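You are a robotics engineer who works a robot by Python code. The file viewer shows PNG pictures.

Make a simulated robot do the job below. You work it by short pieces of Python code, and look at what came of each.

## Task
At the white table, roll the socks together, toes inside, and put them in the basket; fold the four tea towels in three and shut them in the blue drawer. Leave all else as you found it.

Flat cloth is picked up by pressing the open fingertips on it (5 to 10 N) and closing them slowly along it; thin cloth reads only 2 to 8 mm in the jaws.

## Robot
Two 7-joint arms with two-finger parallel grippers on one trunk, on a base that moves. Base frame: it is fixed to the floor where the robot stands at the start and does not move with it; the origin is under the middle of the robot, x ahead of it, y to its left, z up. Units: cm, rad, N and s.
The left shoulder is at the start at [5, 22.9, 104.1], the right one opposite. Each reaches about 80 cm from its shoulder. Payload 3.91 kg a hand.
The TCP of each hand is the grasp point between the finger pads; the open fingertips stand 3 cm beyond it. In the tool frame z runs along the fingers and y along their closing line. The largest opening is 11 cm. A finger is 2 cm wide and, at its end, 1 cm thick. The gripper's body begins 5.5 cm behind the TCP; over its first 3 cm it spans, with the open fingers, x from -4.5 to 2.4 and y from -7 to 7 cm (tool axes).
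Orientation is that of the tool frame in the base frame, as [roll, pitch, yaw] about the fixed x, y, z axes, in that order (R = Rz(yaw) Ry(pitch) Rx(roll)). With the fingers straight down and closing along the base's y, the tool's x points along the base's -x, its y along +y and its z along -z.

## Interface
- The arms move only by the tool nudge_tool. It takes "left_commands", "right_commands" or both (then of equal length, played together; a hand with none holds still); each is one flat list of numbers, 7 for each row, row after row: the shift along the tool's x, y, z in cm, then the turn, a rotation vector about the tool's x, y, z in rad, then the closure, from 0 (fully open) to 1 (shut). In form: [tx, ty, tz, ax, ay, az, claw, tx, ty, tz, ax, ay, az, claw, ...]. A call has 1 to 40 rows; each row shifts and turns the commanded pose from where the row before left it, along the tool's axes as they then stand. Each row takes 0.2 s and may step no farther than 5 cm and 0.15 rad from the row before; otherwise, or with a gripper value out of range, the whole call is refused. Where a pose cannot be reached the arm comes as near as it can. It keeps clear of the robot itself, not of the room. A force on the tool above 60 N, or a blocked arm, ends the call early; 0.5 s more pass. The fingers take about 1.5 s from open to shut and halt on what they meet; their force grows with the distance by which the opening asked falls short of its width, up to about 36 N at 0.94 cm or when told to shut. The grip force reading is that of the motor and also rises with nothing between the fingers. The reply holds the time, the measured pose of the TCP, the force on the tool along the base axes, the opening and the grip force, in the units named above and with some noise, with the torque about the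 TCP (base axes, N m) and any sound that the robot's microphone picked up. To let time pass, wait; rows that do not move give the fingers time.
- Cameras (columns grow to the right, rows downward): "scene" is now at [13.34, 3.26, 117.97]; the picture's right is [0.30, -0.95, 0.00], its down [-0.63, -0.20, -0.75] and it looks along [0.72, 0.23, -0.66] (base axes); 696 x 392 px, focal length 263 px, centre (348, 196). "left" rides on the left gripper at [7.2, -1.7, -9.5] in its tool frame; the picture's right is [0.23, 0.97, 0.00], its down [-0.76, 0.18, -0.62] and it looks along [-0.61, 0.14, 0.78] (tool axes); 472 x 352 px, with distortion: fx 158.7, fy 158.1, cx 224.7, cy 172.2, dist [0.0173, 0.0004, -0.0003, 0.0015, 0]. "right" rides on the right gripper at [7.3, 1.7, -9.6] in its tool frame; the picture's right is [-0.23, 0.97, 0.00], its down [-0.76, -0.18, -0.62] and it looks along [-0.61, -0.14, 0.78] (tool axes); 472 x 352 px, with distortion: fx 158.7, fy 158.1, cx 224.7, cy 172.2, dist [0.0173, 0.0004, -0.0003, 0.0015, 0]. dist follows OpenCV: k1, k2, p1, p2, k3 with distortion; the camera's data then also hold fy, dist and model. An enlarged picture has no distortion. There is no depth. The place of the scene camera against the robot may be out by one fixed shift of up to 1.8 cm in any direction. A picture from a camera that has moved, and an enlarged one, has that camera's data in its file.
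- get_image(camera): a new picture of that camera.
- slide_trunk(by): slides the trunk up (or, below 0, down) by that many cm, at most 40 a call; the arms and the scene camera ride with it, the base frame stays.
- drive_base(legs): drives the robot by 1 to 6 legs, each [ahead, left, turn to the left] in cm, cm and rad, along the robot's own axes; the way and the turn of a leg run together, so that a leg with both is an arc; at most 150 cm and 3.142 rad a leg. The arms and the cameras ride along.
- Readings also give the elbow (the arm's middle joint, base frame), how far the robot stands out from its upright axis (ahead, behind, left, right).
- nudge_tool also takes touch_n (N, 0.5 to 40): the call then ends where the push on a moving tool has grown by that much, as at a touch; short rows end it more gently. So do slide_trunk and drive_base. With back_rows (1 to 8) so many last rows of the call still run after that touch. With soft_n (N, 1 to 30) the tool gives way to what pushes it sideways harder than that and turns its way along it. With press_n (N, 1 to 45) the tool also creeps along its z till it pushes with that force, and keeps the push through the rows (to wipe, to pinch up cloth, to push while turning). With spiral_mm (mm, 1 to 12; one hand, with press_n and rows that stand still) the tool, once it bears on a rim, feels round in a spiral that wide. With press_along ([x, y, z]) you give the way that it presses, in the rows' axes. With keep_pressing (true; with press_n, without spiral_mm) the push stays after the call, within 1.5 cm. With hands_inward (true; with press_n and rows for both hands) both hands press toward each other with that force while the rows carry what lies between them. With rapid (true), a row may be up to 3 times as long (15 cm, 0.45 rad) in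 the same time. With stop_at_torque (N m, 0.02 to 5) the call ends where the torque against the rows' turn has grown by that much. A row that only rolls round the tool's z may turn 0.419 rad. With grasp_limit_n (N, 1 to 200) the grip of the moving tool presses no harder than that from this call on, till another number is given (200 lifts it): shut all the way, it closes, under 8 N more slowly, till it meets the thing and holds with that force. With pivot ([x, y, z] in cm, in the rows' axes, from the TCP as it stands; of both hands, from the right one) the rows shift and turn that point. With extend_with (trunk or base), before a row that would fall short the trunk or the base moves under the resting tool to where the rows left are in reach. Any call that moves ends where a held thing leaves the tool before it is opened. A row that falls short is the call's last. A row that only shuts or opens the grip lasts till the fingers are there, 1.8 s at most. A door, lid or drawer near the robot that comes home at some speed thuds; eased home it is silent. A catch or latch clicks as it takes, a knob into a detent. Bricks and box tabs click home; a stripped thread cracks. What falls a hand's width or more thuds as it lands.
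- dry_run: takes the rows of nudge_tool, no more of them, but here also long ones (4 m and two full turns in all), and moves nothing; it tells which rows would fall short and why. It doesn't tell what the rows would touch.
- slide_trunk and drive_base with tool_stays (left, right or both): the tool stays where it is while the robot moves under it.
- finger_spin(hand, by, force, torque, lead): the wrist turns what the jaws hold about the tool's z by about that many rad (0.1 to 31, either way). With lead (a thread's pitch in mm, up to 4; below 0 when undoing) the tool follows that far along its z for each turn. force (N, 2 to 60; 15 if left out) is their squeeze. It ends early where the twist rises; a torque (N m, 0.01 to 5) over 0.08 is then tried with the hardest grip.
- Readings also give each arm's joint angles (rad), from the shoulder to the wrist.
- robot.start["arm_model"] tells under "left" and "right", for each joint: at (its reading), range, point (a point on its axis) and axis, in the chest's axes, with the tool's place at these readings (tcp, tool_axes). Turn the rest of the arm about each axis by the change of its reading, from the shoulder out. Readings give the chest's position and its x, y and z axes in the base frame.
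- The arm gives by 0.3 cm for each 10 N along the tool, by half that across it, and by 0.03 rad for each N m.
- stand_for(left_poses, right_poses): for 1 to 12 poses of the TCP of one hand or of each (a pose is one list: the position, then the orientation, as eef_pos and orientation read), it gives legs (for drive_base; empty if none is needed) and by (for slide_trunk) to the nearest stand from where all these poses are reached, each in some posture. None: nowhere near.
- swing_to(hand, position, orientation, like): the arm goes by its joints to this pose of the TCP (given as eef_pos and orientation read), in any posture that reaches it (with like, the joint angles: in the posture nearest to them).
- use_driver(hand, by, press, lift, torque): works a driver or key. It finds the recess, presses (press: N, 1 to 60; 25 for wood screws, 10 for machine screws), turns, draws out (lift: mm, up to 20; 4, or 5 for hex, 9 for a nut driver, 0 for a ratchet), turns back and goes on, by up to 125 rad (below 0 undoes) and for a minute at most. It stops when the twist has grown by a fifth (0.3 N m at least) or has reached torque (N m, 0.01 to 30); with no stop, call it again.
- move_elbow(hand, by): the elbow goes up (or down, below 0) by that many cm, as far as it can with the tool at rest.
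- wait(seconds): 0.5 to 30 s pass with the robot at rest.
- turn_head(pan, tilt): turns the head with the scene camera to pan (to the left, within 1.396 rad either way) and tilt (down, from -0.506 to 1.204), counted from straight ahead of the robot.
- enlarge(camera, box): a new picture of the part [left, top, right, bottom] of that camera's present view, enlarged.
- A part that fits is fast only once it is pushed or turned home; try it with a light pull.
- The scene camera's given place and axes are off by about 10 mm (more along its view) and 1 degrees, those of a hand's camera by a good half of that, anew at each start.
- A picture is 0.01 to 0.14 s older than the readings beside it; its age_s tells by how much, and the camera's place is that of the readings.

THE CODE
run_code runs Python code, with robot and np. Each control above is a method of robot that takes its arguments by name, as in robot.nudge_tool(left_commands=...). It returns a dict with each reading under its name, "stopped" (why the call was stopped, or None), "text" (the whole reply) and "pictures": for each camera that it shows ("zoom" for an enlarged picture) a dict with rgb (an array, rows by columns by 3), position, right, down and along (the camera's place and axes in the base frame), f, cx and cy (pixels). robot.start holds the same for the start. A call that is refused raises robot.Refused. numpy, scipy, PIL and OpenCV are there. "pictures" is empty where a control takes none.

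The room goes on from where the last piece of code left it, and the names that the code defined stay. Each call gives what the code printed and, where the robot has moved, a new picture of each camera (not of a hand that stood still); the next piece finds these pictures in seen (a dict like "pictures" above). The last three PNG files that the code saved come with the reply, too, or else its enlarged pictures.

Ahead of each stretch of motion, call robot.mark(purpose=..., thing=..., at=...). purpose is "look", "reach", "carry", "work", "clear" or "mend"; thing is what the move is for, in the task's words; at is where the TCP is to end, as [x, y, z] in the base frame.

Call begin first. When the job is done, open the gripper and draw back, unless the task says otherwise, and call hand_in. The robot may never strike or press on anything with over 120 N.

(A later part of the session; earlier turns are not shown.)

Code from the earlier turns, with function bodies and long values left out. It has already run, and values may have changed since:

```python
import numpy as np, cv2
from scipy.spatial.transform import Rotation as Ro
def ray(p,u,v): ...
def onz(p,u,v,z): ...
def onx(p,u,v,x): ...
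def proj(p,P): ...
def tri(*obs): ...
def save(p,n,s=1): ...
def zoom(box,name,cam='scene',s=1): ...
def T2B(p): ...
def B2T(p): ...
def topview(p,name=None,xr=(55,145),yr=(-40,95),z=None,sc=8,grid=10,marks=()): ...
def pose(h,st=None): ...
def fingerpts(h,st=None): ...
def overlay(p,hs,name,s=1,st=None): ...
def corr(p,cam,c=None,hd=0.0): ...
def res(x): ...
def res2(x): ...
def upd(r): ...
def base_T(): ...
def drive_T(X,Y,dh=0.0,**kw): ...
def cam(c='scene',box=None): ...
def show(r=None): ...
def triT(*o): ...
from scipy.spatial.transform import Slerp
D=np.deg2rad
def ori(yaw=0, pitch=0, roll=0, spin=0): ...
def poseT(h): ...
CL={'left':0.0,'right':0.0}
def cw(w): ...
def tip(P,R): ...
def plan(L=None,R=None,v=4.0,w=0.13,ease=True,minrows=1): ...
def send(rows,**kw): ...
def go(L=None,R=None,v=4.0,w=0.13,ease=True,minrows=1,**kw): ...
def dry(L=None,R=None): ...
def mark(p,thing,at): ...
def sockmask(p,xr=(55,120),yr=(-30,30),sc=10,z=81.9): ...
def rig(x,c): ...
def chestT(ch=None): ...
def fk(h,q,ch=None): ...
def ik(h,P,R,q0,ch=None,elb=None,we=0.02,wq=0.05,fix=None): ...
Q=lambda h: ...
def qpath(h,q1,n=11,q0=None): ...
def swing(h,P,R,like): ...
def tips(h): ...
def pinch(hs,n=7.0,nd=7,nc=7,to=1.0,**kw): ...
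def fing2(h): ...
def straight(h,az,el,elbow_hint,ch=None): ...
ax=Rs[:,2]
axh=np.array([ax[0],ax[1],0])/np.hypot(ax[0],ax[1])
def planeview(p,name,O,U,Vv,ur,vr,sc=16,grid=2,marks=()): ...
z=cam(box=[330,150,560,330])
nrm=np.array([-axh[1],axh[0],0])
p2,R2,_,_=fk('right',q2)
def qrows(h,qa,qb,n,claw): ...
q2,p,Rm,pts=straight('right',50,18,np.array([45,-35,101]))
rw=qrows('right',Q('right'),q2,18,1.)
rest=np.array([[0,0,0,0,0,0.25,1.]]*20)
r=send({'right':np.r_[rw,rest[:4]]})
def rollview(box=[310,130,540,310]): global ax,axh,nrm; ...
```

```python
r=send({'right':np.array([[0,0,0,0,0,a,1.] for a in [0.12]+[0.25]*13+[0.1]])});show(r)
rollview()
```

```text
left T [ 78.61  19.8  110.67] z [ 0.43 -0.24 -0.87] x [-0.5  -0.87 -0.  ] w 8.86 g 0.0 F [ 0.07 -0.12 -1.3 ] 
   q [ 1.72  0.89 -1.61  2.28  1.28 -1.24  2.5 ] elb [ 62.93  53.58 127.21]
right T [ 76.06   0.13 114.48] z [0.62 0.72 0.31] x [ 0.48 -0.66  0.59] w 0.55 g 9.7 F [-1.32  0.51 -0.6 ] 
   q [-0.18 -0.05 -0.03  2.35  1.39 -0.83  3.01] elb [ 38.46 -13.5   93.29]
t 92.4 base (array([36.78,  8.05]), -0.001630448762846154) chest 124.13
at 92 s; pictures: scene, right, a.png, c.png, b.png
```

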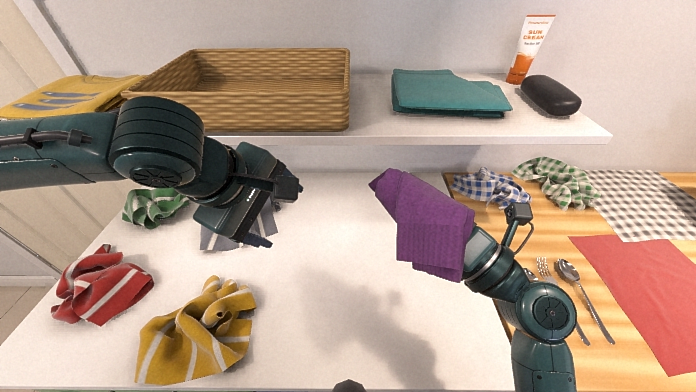

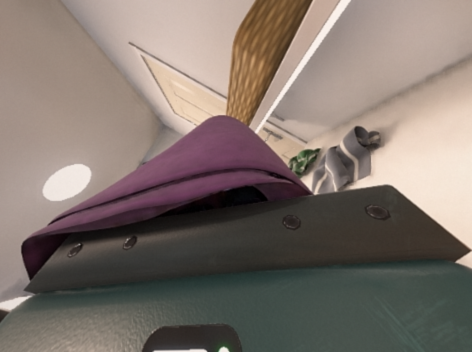

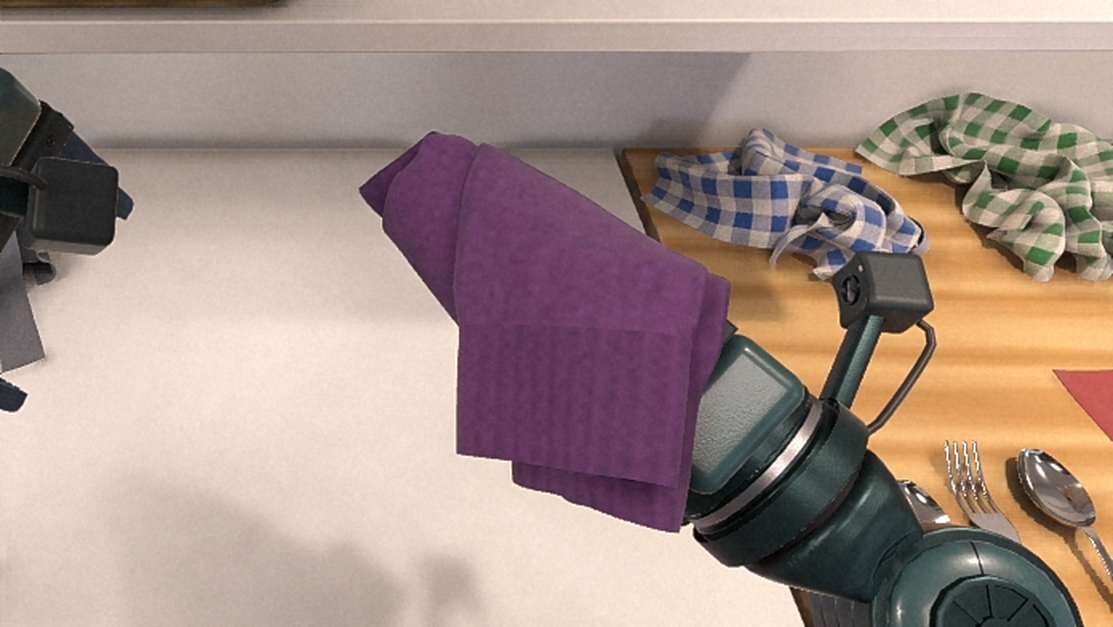

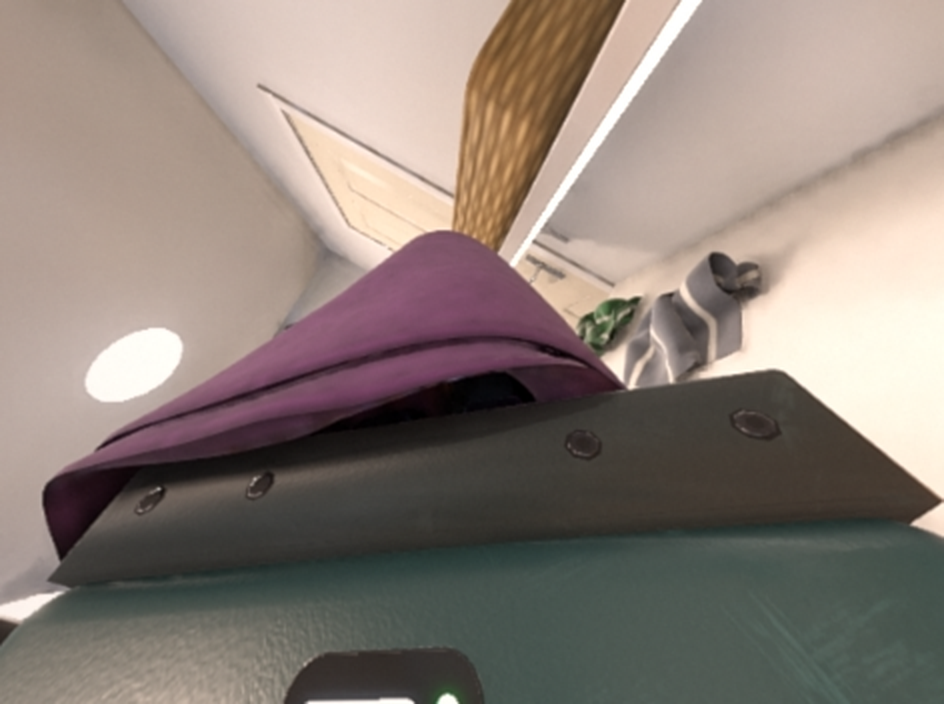

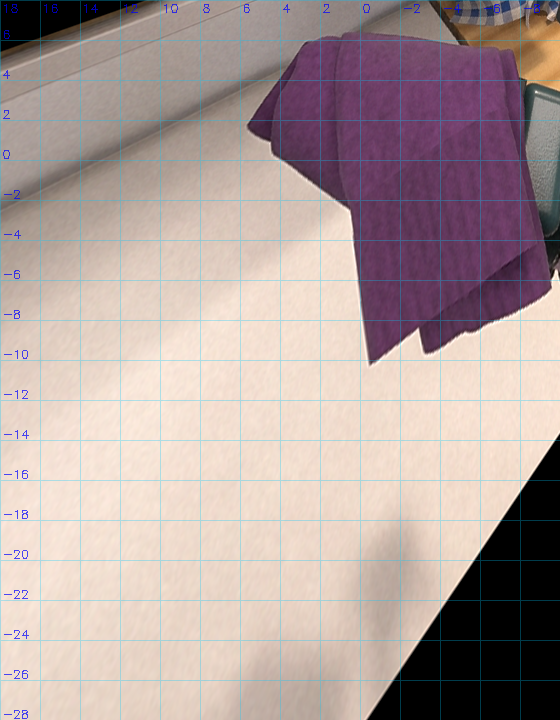

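```python
pR,Rn=poseT('right')
def tiltto(Rn,az,el):
    d=np.array([np.cos(D(az))*np.cos(D(el)),np.sin(D(az))*np.cos(D(el)),np.sin(D(el))]);a=np.cross(Rn[:,2],d)
    return Ro.from_rotvec(a/np.linalg.norm(a)*np.arcsin(np.linalg.norm(a))).as_matrix()@Rn
for P_,az,el in [([78,2,103],50,-28),([80,0,101],45,-30),([78,0,106],50,-25)]:
    Rt=tiltto(Rn,az,el);dry(R=[(P_,Rt)]);print(ik('right',np.array(P_),Rt,Q('right')))
```

```text
right hand would fall short: row 1, 2, 3, 4, 5, 6 (row 1: the arm would meet the robot's body; short by 2.0 cm and 0.14 rad; another posture of the arm reaches the last pose; with extend_with the robot looks for a place from which the rows are in reach)
(array([-0.09, -0.38,  0.11,  2.26,  0.62, -1.53,  2.98]), 4.485495916748748, array([41.56, -3.7 , 95.21]))
right hand would fall short: row 1, 2, 3, 4, 5, 6 (row 1: the arm would meet the robot's body; short by 2.3 cm and 0.14 rad; another posture of the arm reaches the last pose; with extend_with the robot looks for a place from which the rows are in reach)
(array([-0.05, -0.38,  0.17,  2.21,  0.57, -1.5 ,  2.98]), 4.12842085645648, array([42.75, -3.8 , 95.17]))
right hand would fall short: row 1, 2, 3, 4, 5, 6 (row 1: the arm would meet the robot's body; short by 1.5 cm and 0.122 rad; another posture of the arm reaches the last pose; with extend_with the robot looks for a place from which the rows are in reach)
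(array([-0.03, -0.38,  0.2 ,  2.3 ,  0.7 , -1.61,  2.98]), 5.031138576332015, array([43.32, -3.86, 95.17]))
at 92 s; pictures: scene
```

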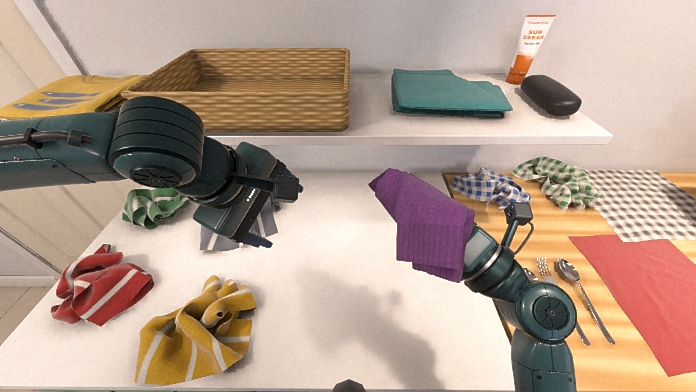

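```python
qn=Q('right')
qa=np.r_[q2[:4],1.4,0,2.7]
for az,el,eh in [(52,-18,[50,-44,118]),(50,-15,[48,-41,110]),(55,-22,[52,-43,120])]:
    qb,p,Rm,pts=straight('right',az,el,np.array(eh));qb[4]=1.4;qb[6]=2.7;print(qb,p,pts[3])
    A=qrows('right',qn,qa,14,1.);B=qrows('right',qa,qb,9,1.);C=np.array([[0,0,0,0,0,0.2,1.]]*12)
    print(A[:,5].sum(),B[:,5].sum(),np.linalg.norm(np.r_[A,B][:,3:6],axis=1).max(),np.linalg.norm(np.r_[A,B][:,:3],axis=1).max())
    print(robot.dry_run(right_commands=np.r_[A,B,C].ravel().tolist())['text'])
```

```text
[ 0.87  1.3  -1.4   2.16  1.4   0.    2.7 ] [ 80.07  -9.01 101.96] [ 50.11 -44.4  117.91]
-0.6426251884107563 -0.36447957261379044 0.09500149584319219 3.3118264717768873
right hand would fall short: row 29, 30, 31, 32, 33, 34, 35 (row 29: the arm would meet the robot's body; short by 0.0 cm and 0.244 rad; another posture of the arm reaches the last pose; with extend_with the robot looks for a place from which the rows are in reach)
[ 0.32  1.09 -0.96  2.04  1.4   0.    2.7 ] [79.56 -6.78 95.64] [ 48.18 -41.79 109.57]
-0.6426251884107563 -0.15828053927961663 0.07059445208761853 2.6984539881149385
right hand would fall short: row 28, 29, 30, 31, 32, 33, 34, 35 (row 28: the arm would meet the robot's body; short by 0.0 cm and 0.087 rad; another posture of the arm reaches the last pose; with extend_with the robot looks for a place from which the rows are in reach)
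[ 1.21  1.27 -1.76  2.14  1.4   0.    2.7 ] [ 79.77  -8.13 100.76] [ 52.37 -44.05 119.85]
-0.6426251884107563 -0.3697316333547916 0.1140828421060782 3.801547487635983
right hand would fall short: row 29, 30, 31, 32, 33, 34, 35 (row 29: the arm would meet the robot's body; short by 0.0 cm and 0.192 rad; another posture of the arm reaches the last pose; with extend_with the robot looks for a place from which the rows are in reach)
at 92 s; pictures: scene
```

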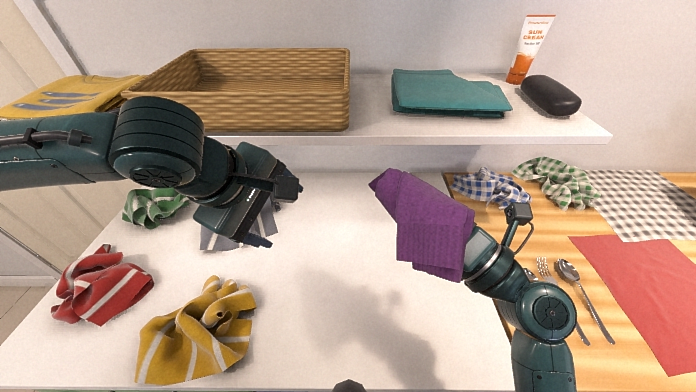

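```python
print([k for k in r.keys()]);print(r['text'][:300])
qb,p,Rm,pts=straight('right',55,-20,np.array([52,-43,122]));qb[4]=1.4;qb[6]=2.7;print(p)
A=qrows('right',qn,qa,8,1.);B=qrows('right',qa,qb,9,1.);print(np.linalg.norm(np.r_[A,B][:,3:6],axis=1).max())
mark('mend','roll the socks',p)
r=send({'right':np.r_[A,B]});show(r);print(r['text'][:200])
rollview([340,160,590,360])
```

```text
['stopped', 'text', 'time', 'left_eef_pos', 'left_orientation', 'left_ft_force', 'left_torque', 'left_width', 'left_grasp_force', 'left_joint angles', 'left_elbow', 'right_eef_pos', 'right_orientation', 'right_ft_force', 'right_torque', 'right_width', 'right_grasp_force', 'right_joint angles', 'right_elbow', 'right hand out of reach, approached as far as the arm can', "right joints allow a turn about the tool's z of", 'trunk travel left (down, up)', 'robot x, y, heading', 'stands out', 'chest position', 'chest axes', 'head pan, tilt', 'pictures']
time: 92.4
left_eef_pos: [72.04, 37.17, 110.67]
left_orientation: [-2.627, 0.002, -1.864]
left_ft_force: [0.1, -0.1, -1.3]
left_torque: [-0.02, -0.08, 0.0]
left_width: 8.86
left_grasp_force: 0.0
left_joint angles: [1.717, 0.887, -1.614, 2.276, 1.279, -1.241, 2.503]
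left_elbow: [49.08, 66.5, 127.21]

[ 80.29  -7.8  104.56]
0.12725716393358685
left T [ 78.61  19.82 110.67] z [ 0.43 -0.25 -0.87] x [-0.5  -0.87 -0.  ] w 8.86 g 0.0 F [ 0.07 -0.12 -1.5 ] 
   q [ 1.72  0.89 -1.61  2.28  1.28 -1.24  2.5 ] elb [ 62.93  53.58 127.21]
right T [ 80.33  -7.81 104.59] z [ 0.54  0.77 -0.34] x [-0.05  0.43  0.9 ] w 0.55 g 9.2 F [-1.05  0.76 -0.7 ] 
   q [ 0.02  0.48  0.01  2.18  1.28 -1.1   2.22] elb [ 44.61 -29.42  96.8 ]
t 96.3 base (array([36.78,  8.05]), -0.001630448762846154) chest 124.24
time: 96.3
left_eef_pos: [72.04, 37.19, 110.67]
left_orientation: [-2.625, 0.002, -1.864]
left_ft_force: [0.1, -0.1, -1.5]
left_torque: [-0.02, -0.09, -0.01]
left_width: 8.86
left_grasp_force: 0.0
lef
at 97 s; pictures: scene, right, a.png, c.png, b.png
```

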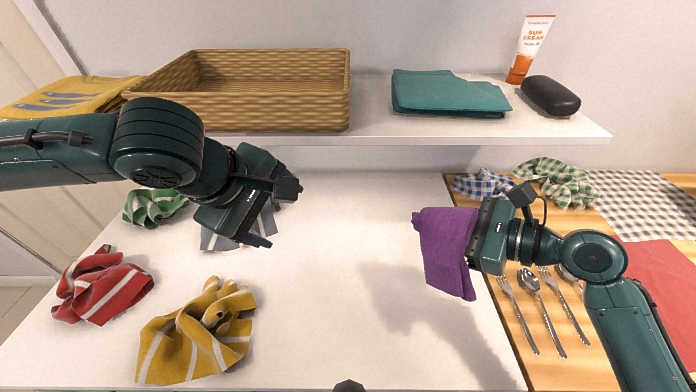

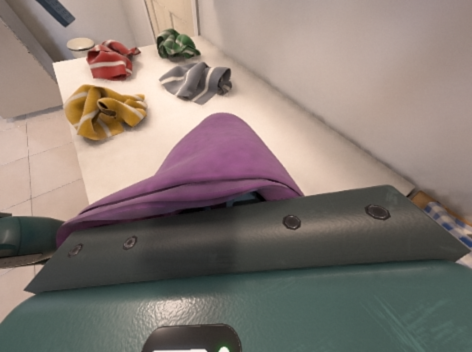

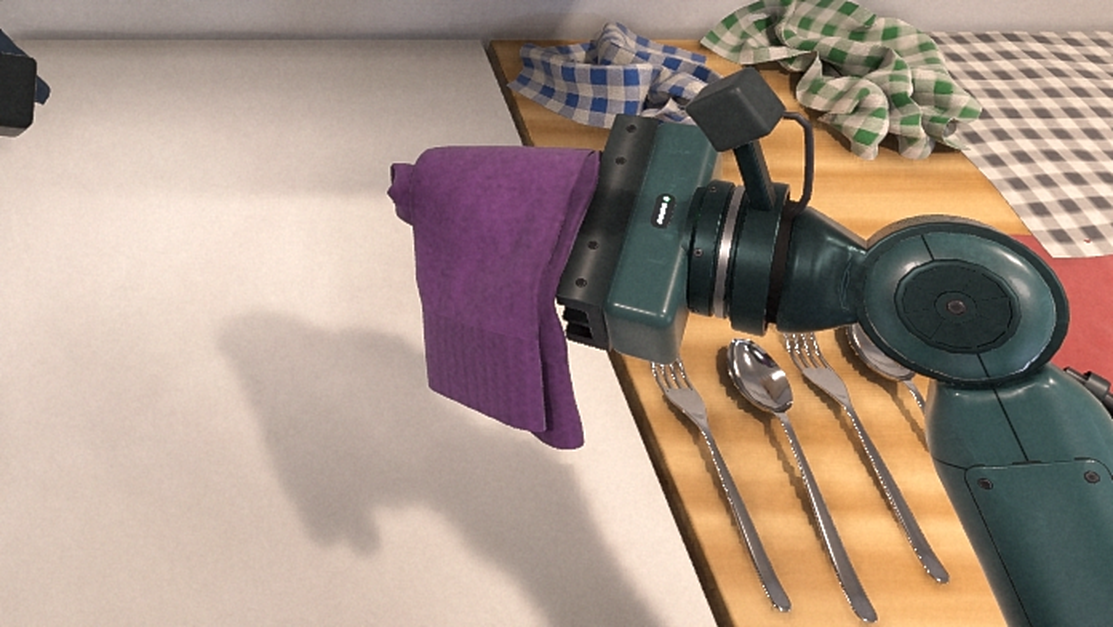

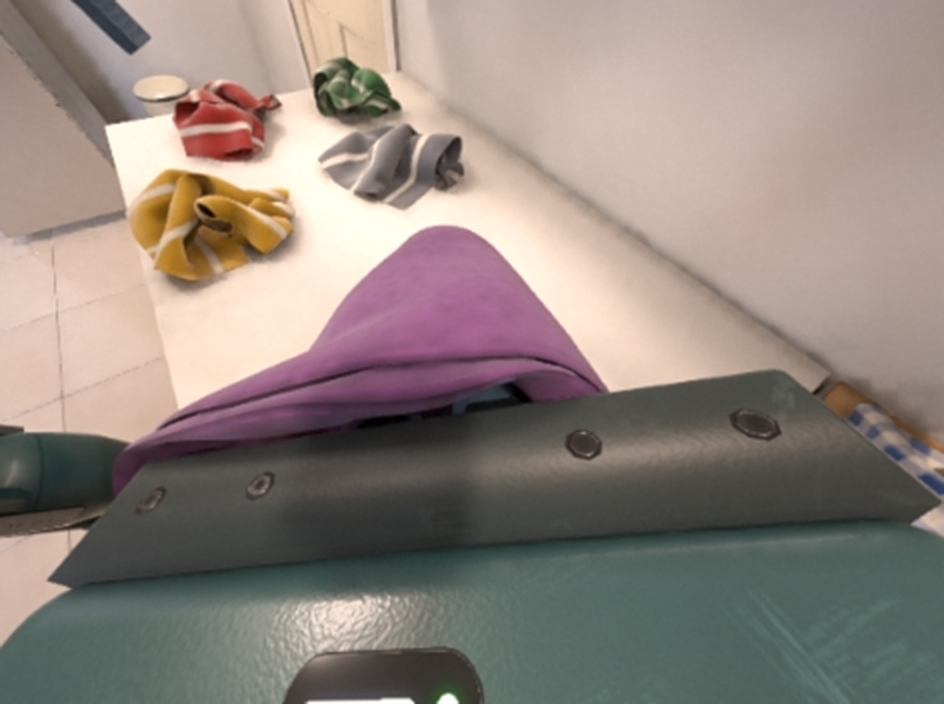

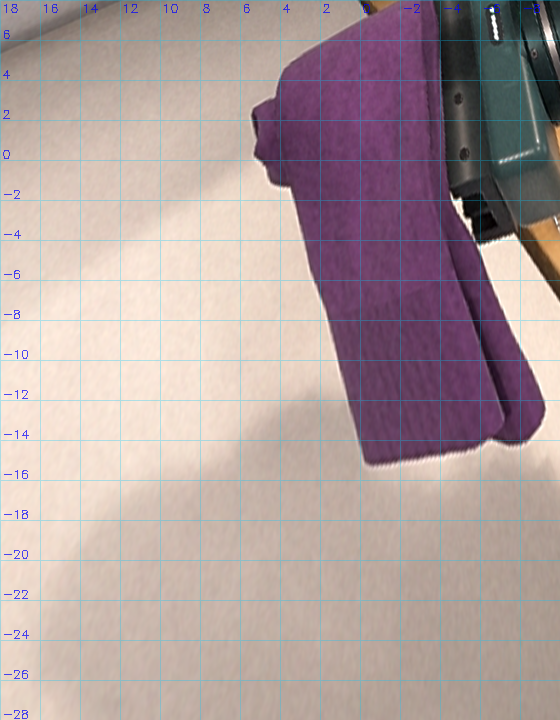

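```python
STD=set(robot.start.keys())
def notes(r):
    for ln in r['text'].split('\n'):
        if ln.split(':')[0] not in STD: print('  >>',ln)
def send(rows,**kw):
    n=len(next(iter(rows.values())));r=None;k=int(np.ceil(n/40));st=int(np.ceil(n/k))
    for i in range(0,n,st):
        r=upd(robot.nudge_tool(**{h+'_commands':[float(z) for z in x[i:i+st].ravel()] for h,x in rows.items()},**kw))
        for h,x in rows.items(): CL[h]=float(x[i:i+st][-1,6])
        notes(r)
        if r['stopped']: print('STOPPED',r['stopped']);break
    return r
pR,Rn=poseT('right');a_=Rn[:,2];n_=np.cross([0,0,1.],a_);n_/=np.linalg.norm(n_)
def frame(z,x):
    z=np.array(z,float)/np.linalg.norm(z);x=np.array(x,float)-z*np.dot(x,z);x/=np.linalg.norm(x);return np.stack([x,np.cross(z,x),z],1)
RG=frame(-n_*np.cos(D(25))-a_*np.sin(D(25)),-a_)
G=pR+0.8*a_-0.6*RG[:,2]
Rn2=Rn@Ro.from_euler('z',0.68).as_matrix()
print(G,RG)
d=dry(L=[(G+11*n_+[0,0,2],RG,cw(9)),(G,RG)],R=[(pR,Rn2),None])
d=dry(L=[(G+11*n_+[0,0,2],RG,cw(9)),(G,RG),None],R=[(pR,Rn2),None,(pR-9*a_,Rn2)])
print(ik('left',G,RG,Q('left')))
```

```text
[ 80.45  -6.69 104.23] [[-0.83 -0.19  0.52]
 [-0.46 -0.28 -0.84]
 [ 0.31 -0.94  0.14]]
left hand would fall short: row 4, 5, 6 (row 4: joint 4 at its end (1 is at the shoulder); short by 1.5 cm and 0.087 rad; another posture of the arm reaches the last pose; with extend_with the robot looks for a place from which the rows are in reach)
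left hand would fall short: row 4, 5, 6 (row 4: joint 4 at its end (1 is at the shoulder); short by 0.8 cm and 0.052 rad; another posture of the arm reaches the last pose; with extend_with the robot looks for a place from which the rows are in reach)
(array([ 0.38,  0.16, -0.97,  1.74,  0.4 , -0.1 ,  1.9 ]), 0.0004047585374283275, array([54.45, 34.07, 95.93]))
at 100 s; pictures: scene
```

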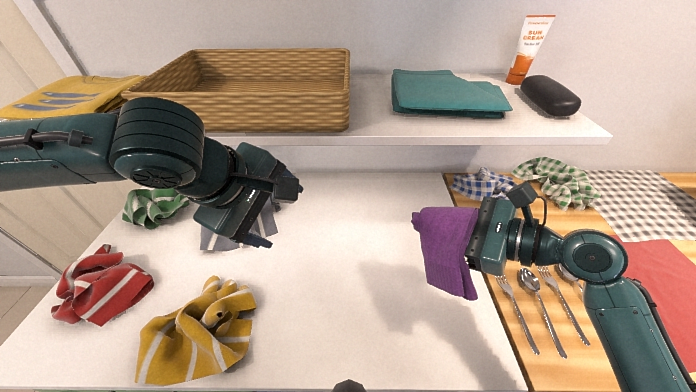

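```python
Rl=poseT('left')[1];Rm=Slerp([0,1],Ro.from_matrix([Rl,RG]))(0.5).as_matrix()
L_=[([78,8,103.5],Rm,cw(9)),(G+9.5*n_+[0,0,-0.3],RG,cw(9))];R_=[(pR,Rn2),None]
d=dry(L=L_,R=R_)
if 'every row' in d['text']:
    mark('reach','sock roll',G);r=go(L=L_,R=R_,v=3);show(r)
    save(cam(box=[340,160,590,360]),'a.png',1.6);save(cam('left'),'b.png',2);save(cam('right'),'c.png',2)
```

```text
every row is in reach
  >> left joints allow a turn about the tool's z of: [6.283, -1.92]
  >> right joints allow a turn about the tool's z of: [0.175, -6.109]
left T [ 72.56  -1.33 103.97] z [ 0.52 -0.84  0.15] x [-0.83 -0.46  0.31] w 8.86 g 0.1 F [-0.28  0.99 -5.3 ] 
   q [ 0.19  0.38 -1.    2.06 -0.31 -0.13  2.56] elb [48.74 40.68 95.51]
right T [ 80.33  -7.74 104.52] z [ 0.54  0.77 -0.34] x [0.49 0.04 0.87] w 0.55 g 9.7 F [-0.86  0.71 -0.5 ] 
   q [ 0.02  0.39  0.06  2.18  1.24 -1.18  2.87] elb [ 44.67 -26.86  95.6 ]
t 103.7 base (array([36.78,  8.05]), -0.001630448762846154) chest 124.22
at 105 s; pictures: scene, right, left, a.png, b.png, c.png
```

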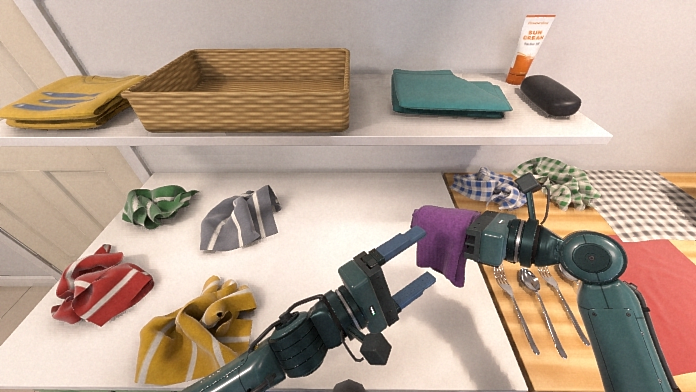

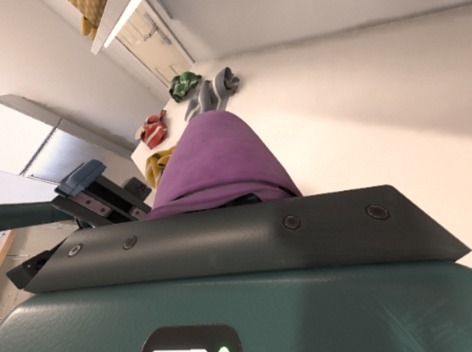

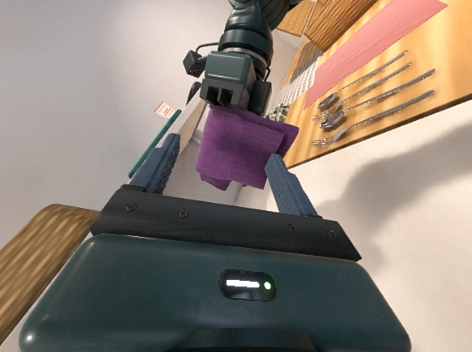

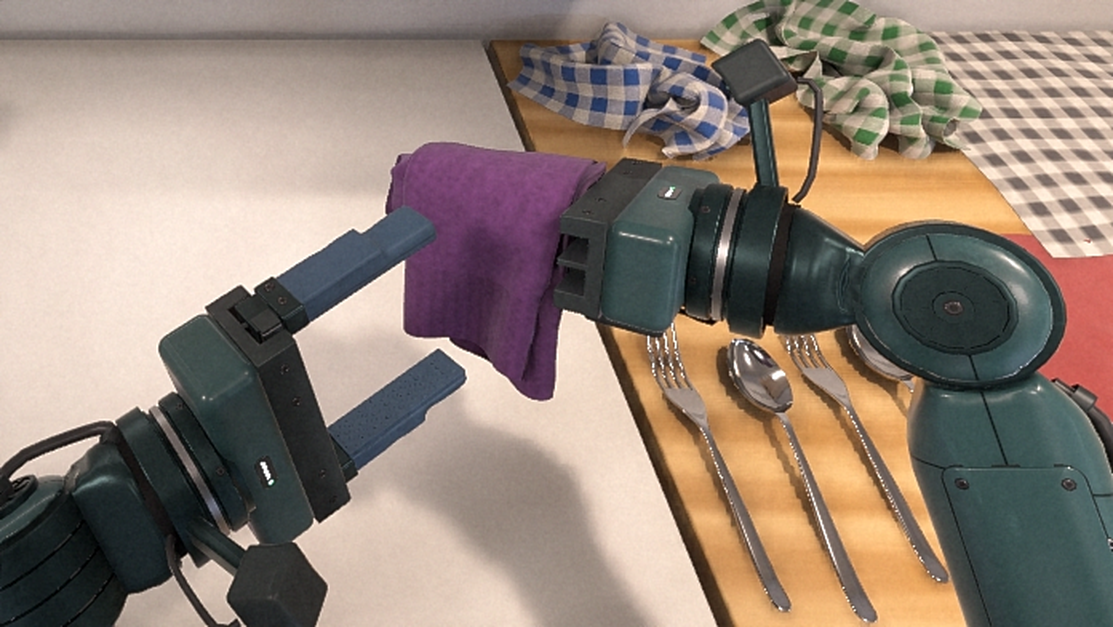

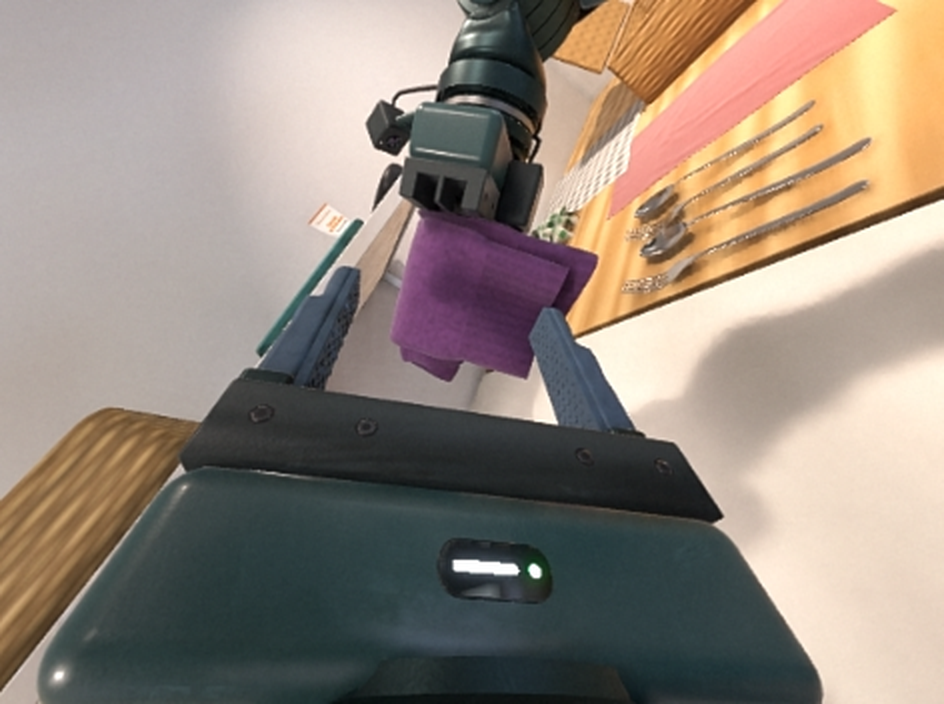

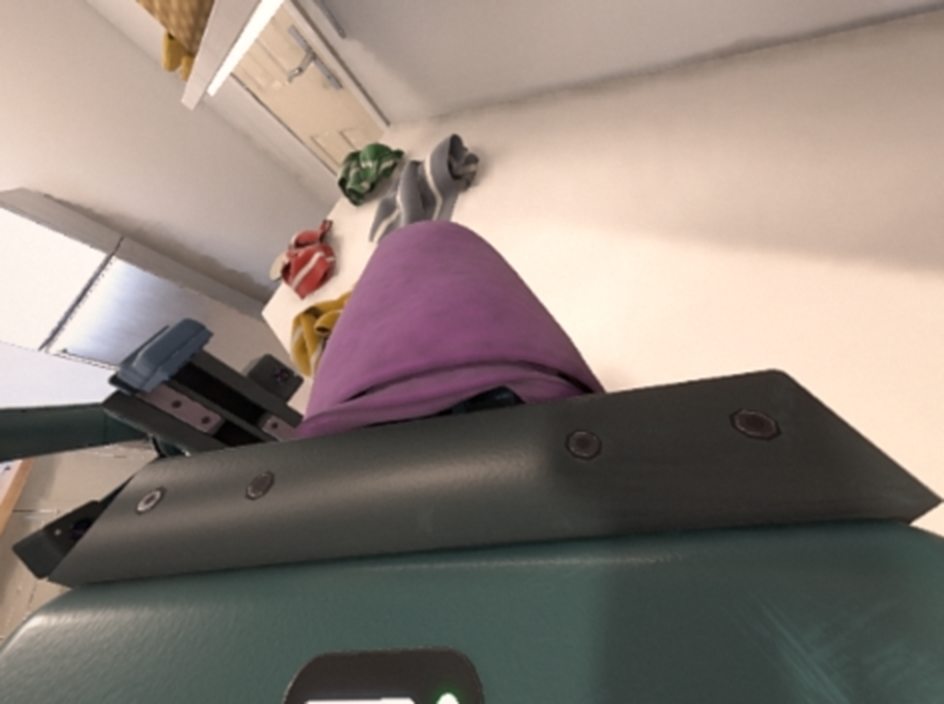

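```python
G2=G+0.3*n_
d=dry(L=[(G2,RG,cw(8))])
if 'every row' in d['text']:
    mark('reach','sock roll',G2);r=go(L=[(G2,RG,cw(8))],v=1.5)
    save(cam('left'),'c.png',2)
    r=send({'left':np.array([[0,0,0,0,0,0,1.]]*2)},grasp_limit_n=4);show(r)
    save(cam(box=[380,170,560,310]),'a.png',1.6);save(cam('left'),'b.png',2)
```

```text
every row is in reach
  >> left joints allow a turn about the tool's z of: [6.283, -1.92]
  >> left_mean force: [-1.17, -0.31, -6.5]
  >> right_mean force: [-0.24, 1.52, 2.16]
  >> left joints allow a turn about the tool's z of: [6.283, -1.92]
left T [ 80.28  -6.54 104.15] z [ 0.52 -0.85  0.13] x [-0.83 -0.46  0.31] w 6.0 g 2.1 F [-2.07 -0.95 -5.2 ] 
   q [ 0.44  0.21 -1.04  1.76 -0.2  -0.11  2.57] elb [56.05 35.47 96.89]
right T [ 80.39  -7.67 104.79] z [ 0.54  0.77 -0.34] x [0.49 0.04 0.87] w 0.55 g 9.4 F [0.86 2.37 4.3 ] 
   q [ 0.02  0.39  0.06  2.18  1.24 -1.19  2.88] elb [ 44.84 -26.9   95.7 ]
t 109.0 base (array([36.78,  8.05]), -0.001630448762846154) chest 124.22
at 110 s; pictures: scene, left, c.png, a.png, b.png
```

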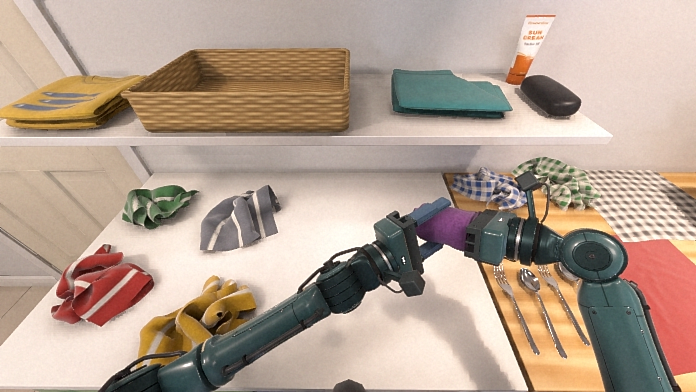

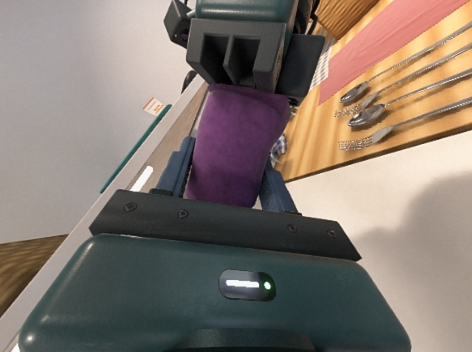

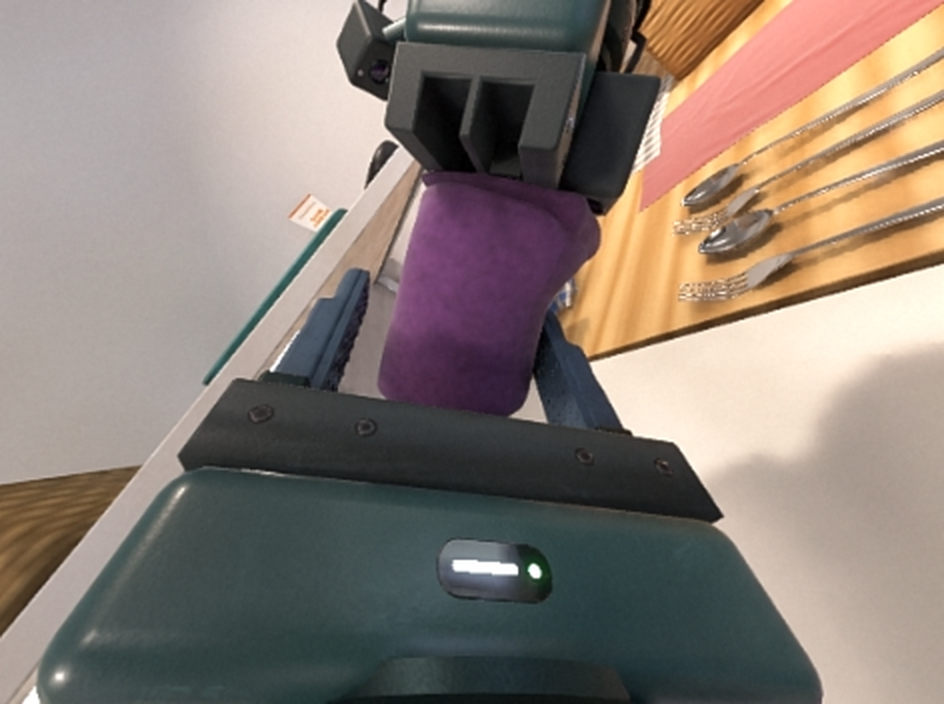

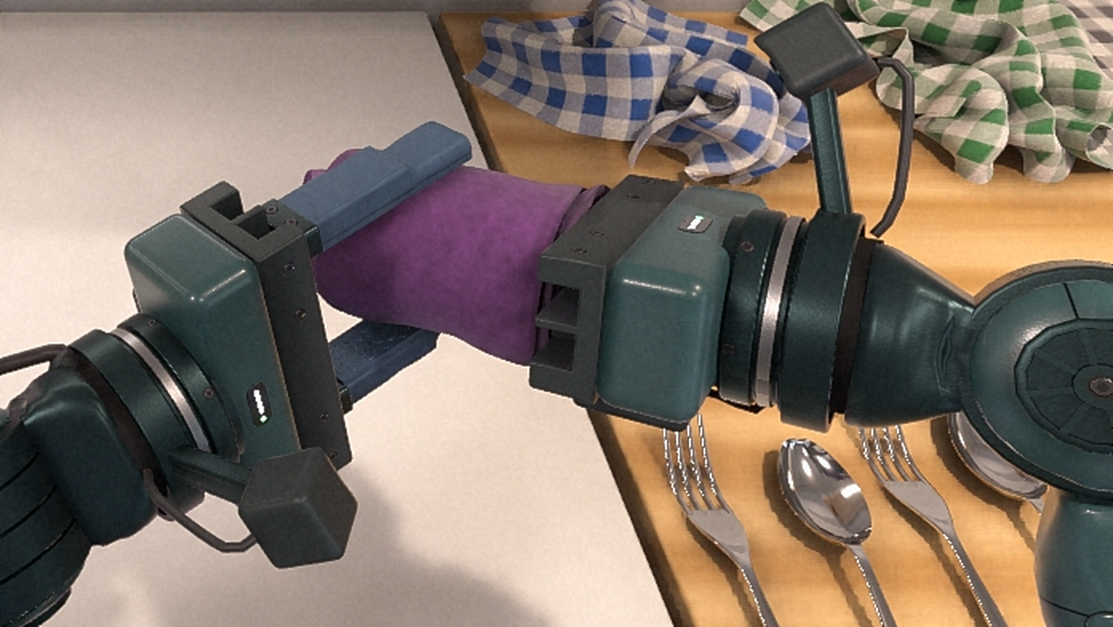

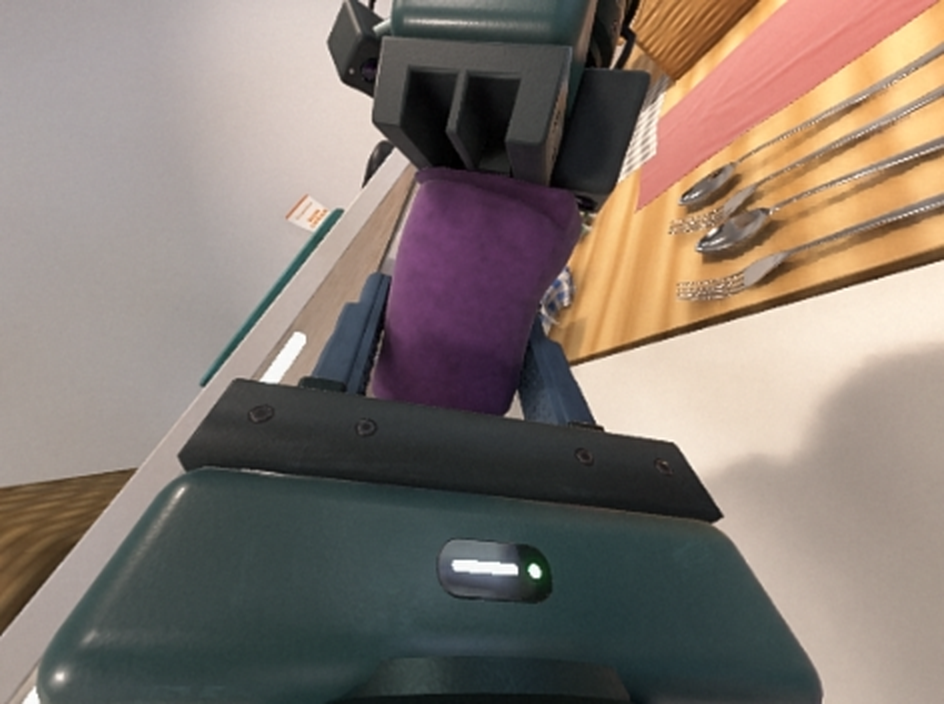

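```python
r=send({'left':np.array([[0,0.3,0,0,0,0,1.]]*2+[[0,0,0,0,0,0,1.]]*3)},grasp_limit_n=4);show(r)
save(cam(box=[380,170,560,310]),'a.png',1.6);save(cam('left'),'b.png',2);save(cam('right'),'c.png',2)
```

```text
>> left_mean force: [-0.71, 0.02, -5.21]
  >> right_mean force: [-0.59, 1.17, 1.12]
  >> left joints allow a turn about the tool's z of: [6.283, -2.094]
left T [ 80.12  -6.71 103.65] z [ 0.52 -0.84  0.14] x [-0.83 -0.46  0.31] w 5.45 g 3.3 F [-0.66  0.26 -5.3 ] 
   q [ 0.41  0.19 -1.03  1.74 -0.22 -0.09  2.55] elb [55.31 35.03 96.42]
right T [ 80.37  -7.73 104.63] z [ 0.54  0.77 -0.34] x [0.49 0.04 0.87] w 0.55 g 9.8 F [-0.51  1.35  0.9 ] 
   q [ 0.02  0.39  0.06  2.18  1.24 -1.19  2.88] elb [ 44.76 -26.89  95.61]
t 113.4 base (array([36.78,  8.05]), -0.001630448762846154) chest 124.22
at 113 s; pictures: scene, left, a.png, b.png, c.png
```

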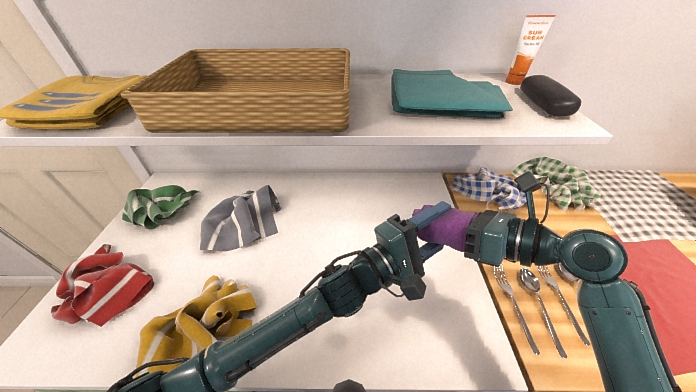

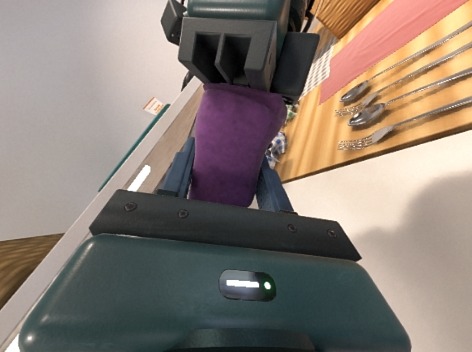

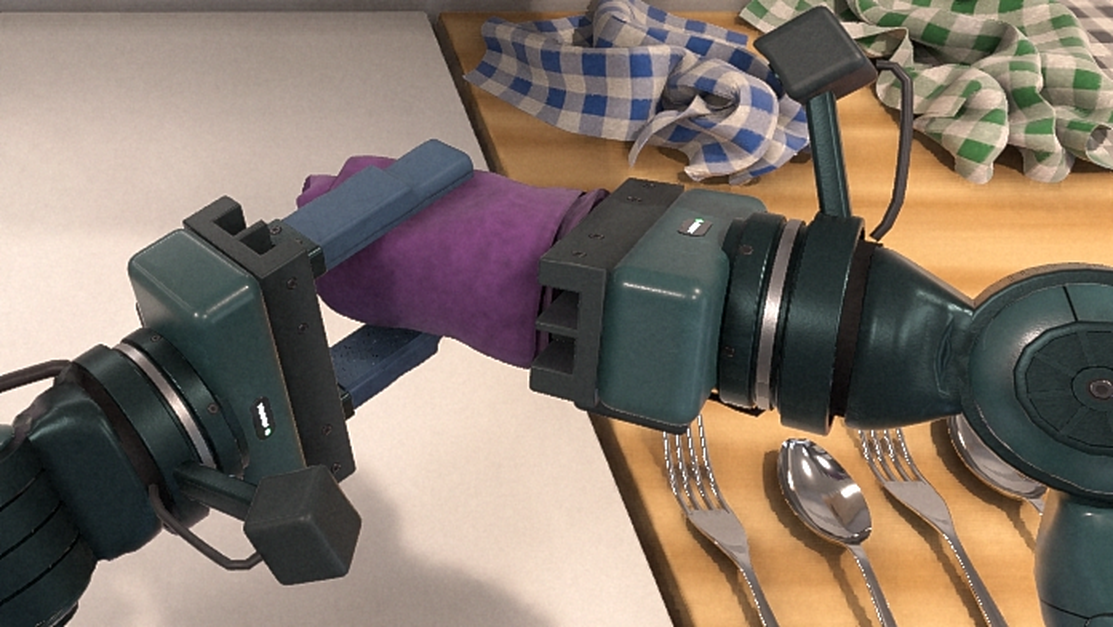

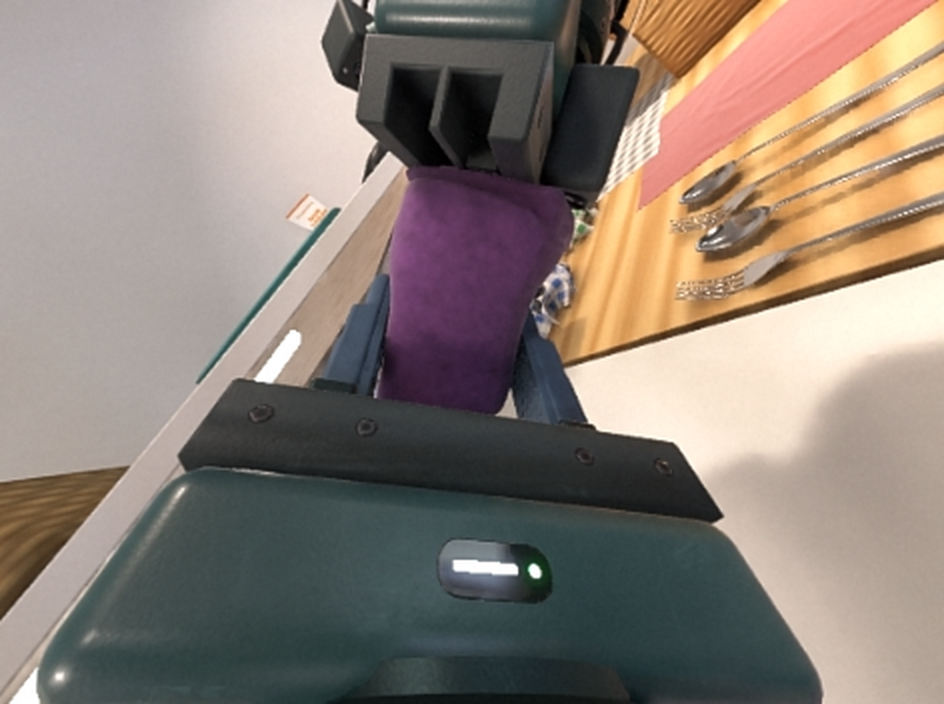

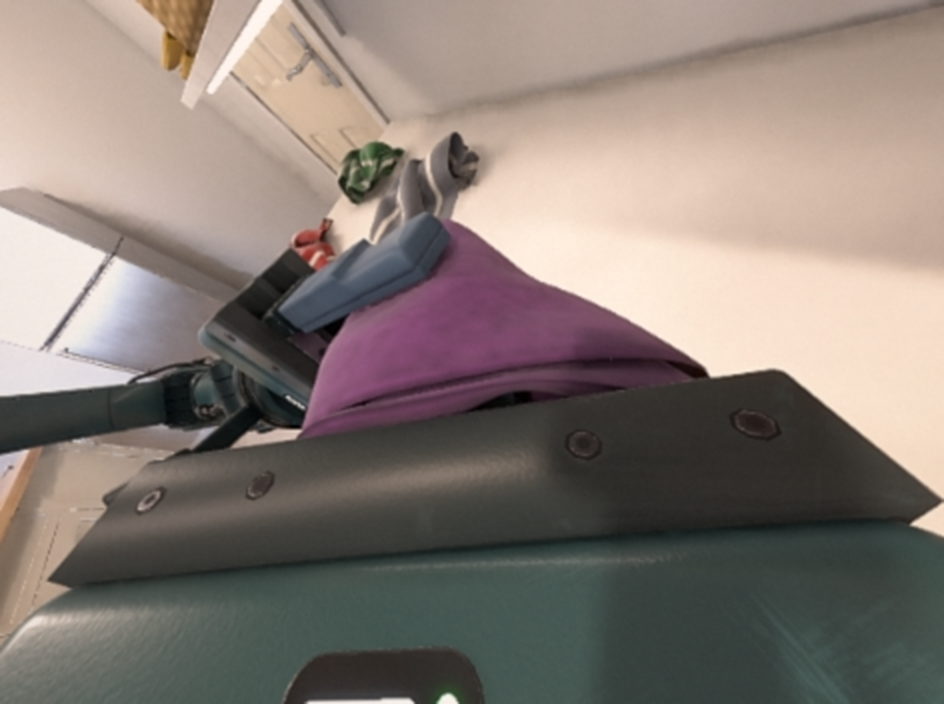

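```python
c1=cw(1.05)
mark('clear','sock roll',poseT('right')[0]-11*a_)
r=send({'right':np.array([[0,0,0,0,0,0,c1]]*2+[[0,0,-0.5,0,0,0,c1]]*7)});show(r)
save(cam(box=[380,170,560,310]),'a.png',1.6);save(cam('left'),'b.png',2);save(cam('right'),'c.png',2)
```

```text
>> right joints allow a turn about the tool's z of: [0.175, -5.934]
left T [ 80.11  -6.74 103.62] z [ 0.52 -0.85  0.14] x [-0.83 -0.46  0.31] w 4.37 g 3.6 F [-2.18 -1.85 -5.4 ] 
   q [ 0.42  0.2  -1.03  1.74 -0.21 -0.09  2.56] elb [55.53 35.09 96.5 ]
right T [ 78.47 -10.38 105.82] z [ 0.53  0.77 -0.34] x [0.49 0.04 0.87] w 1.01 g 0.1 F [1.16 3.22 2.4 ] 
   q [-0.04  0.44  0.17  2.23  1.34 -1.22  2.86] elb [ 43.05 -28.56  96.18]
t 116.0 base (array([36.78,  8.05]), -0.001630448762846154) chest 124.22
at 116 s; pictures: scene, right, left, a.png, b.png, c.png
```

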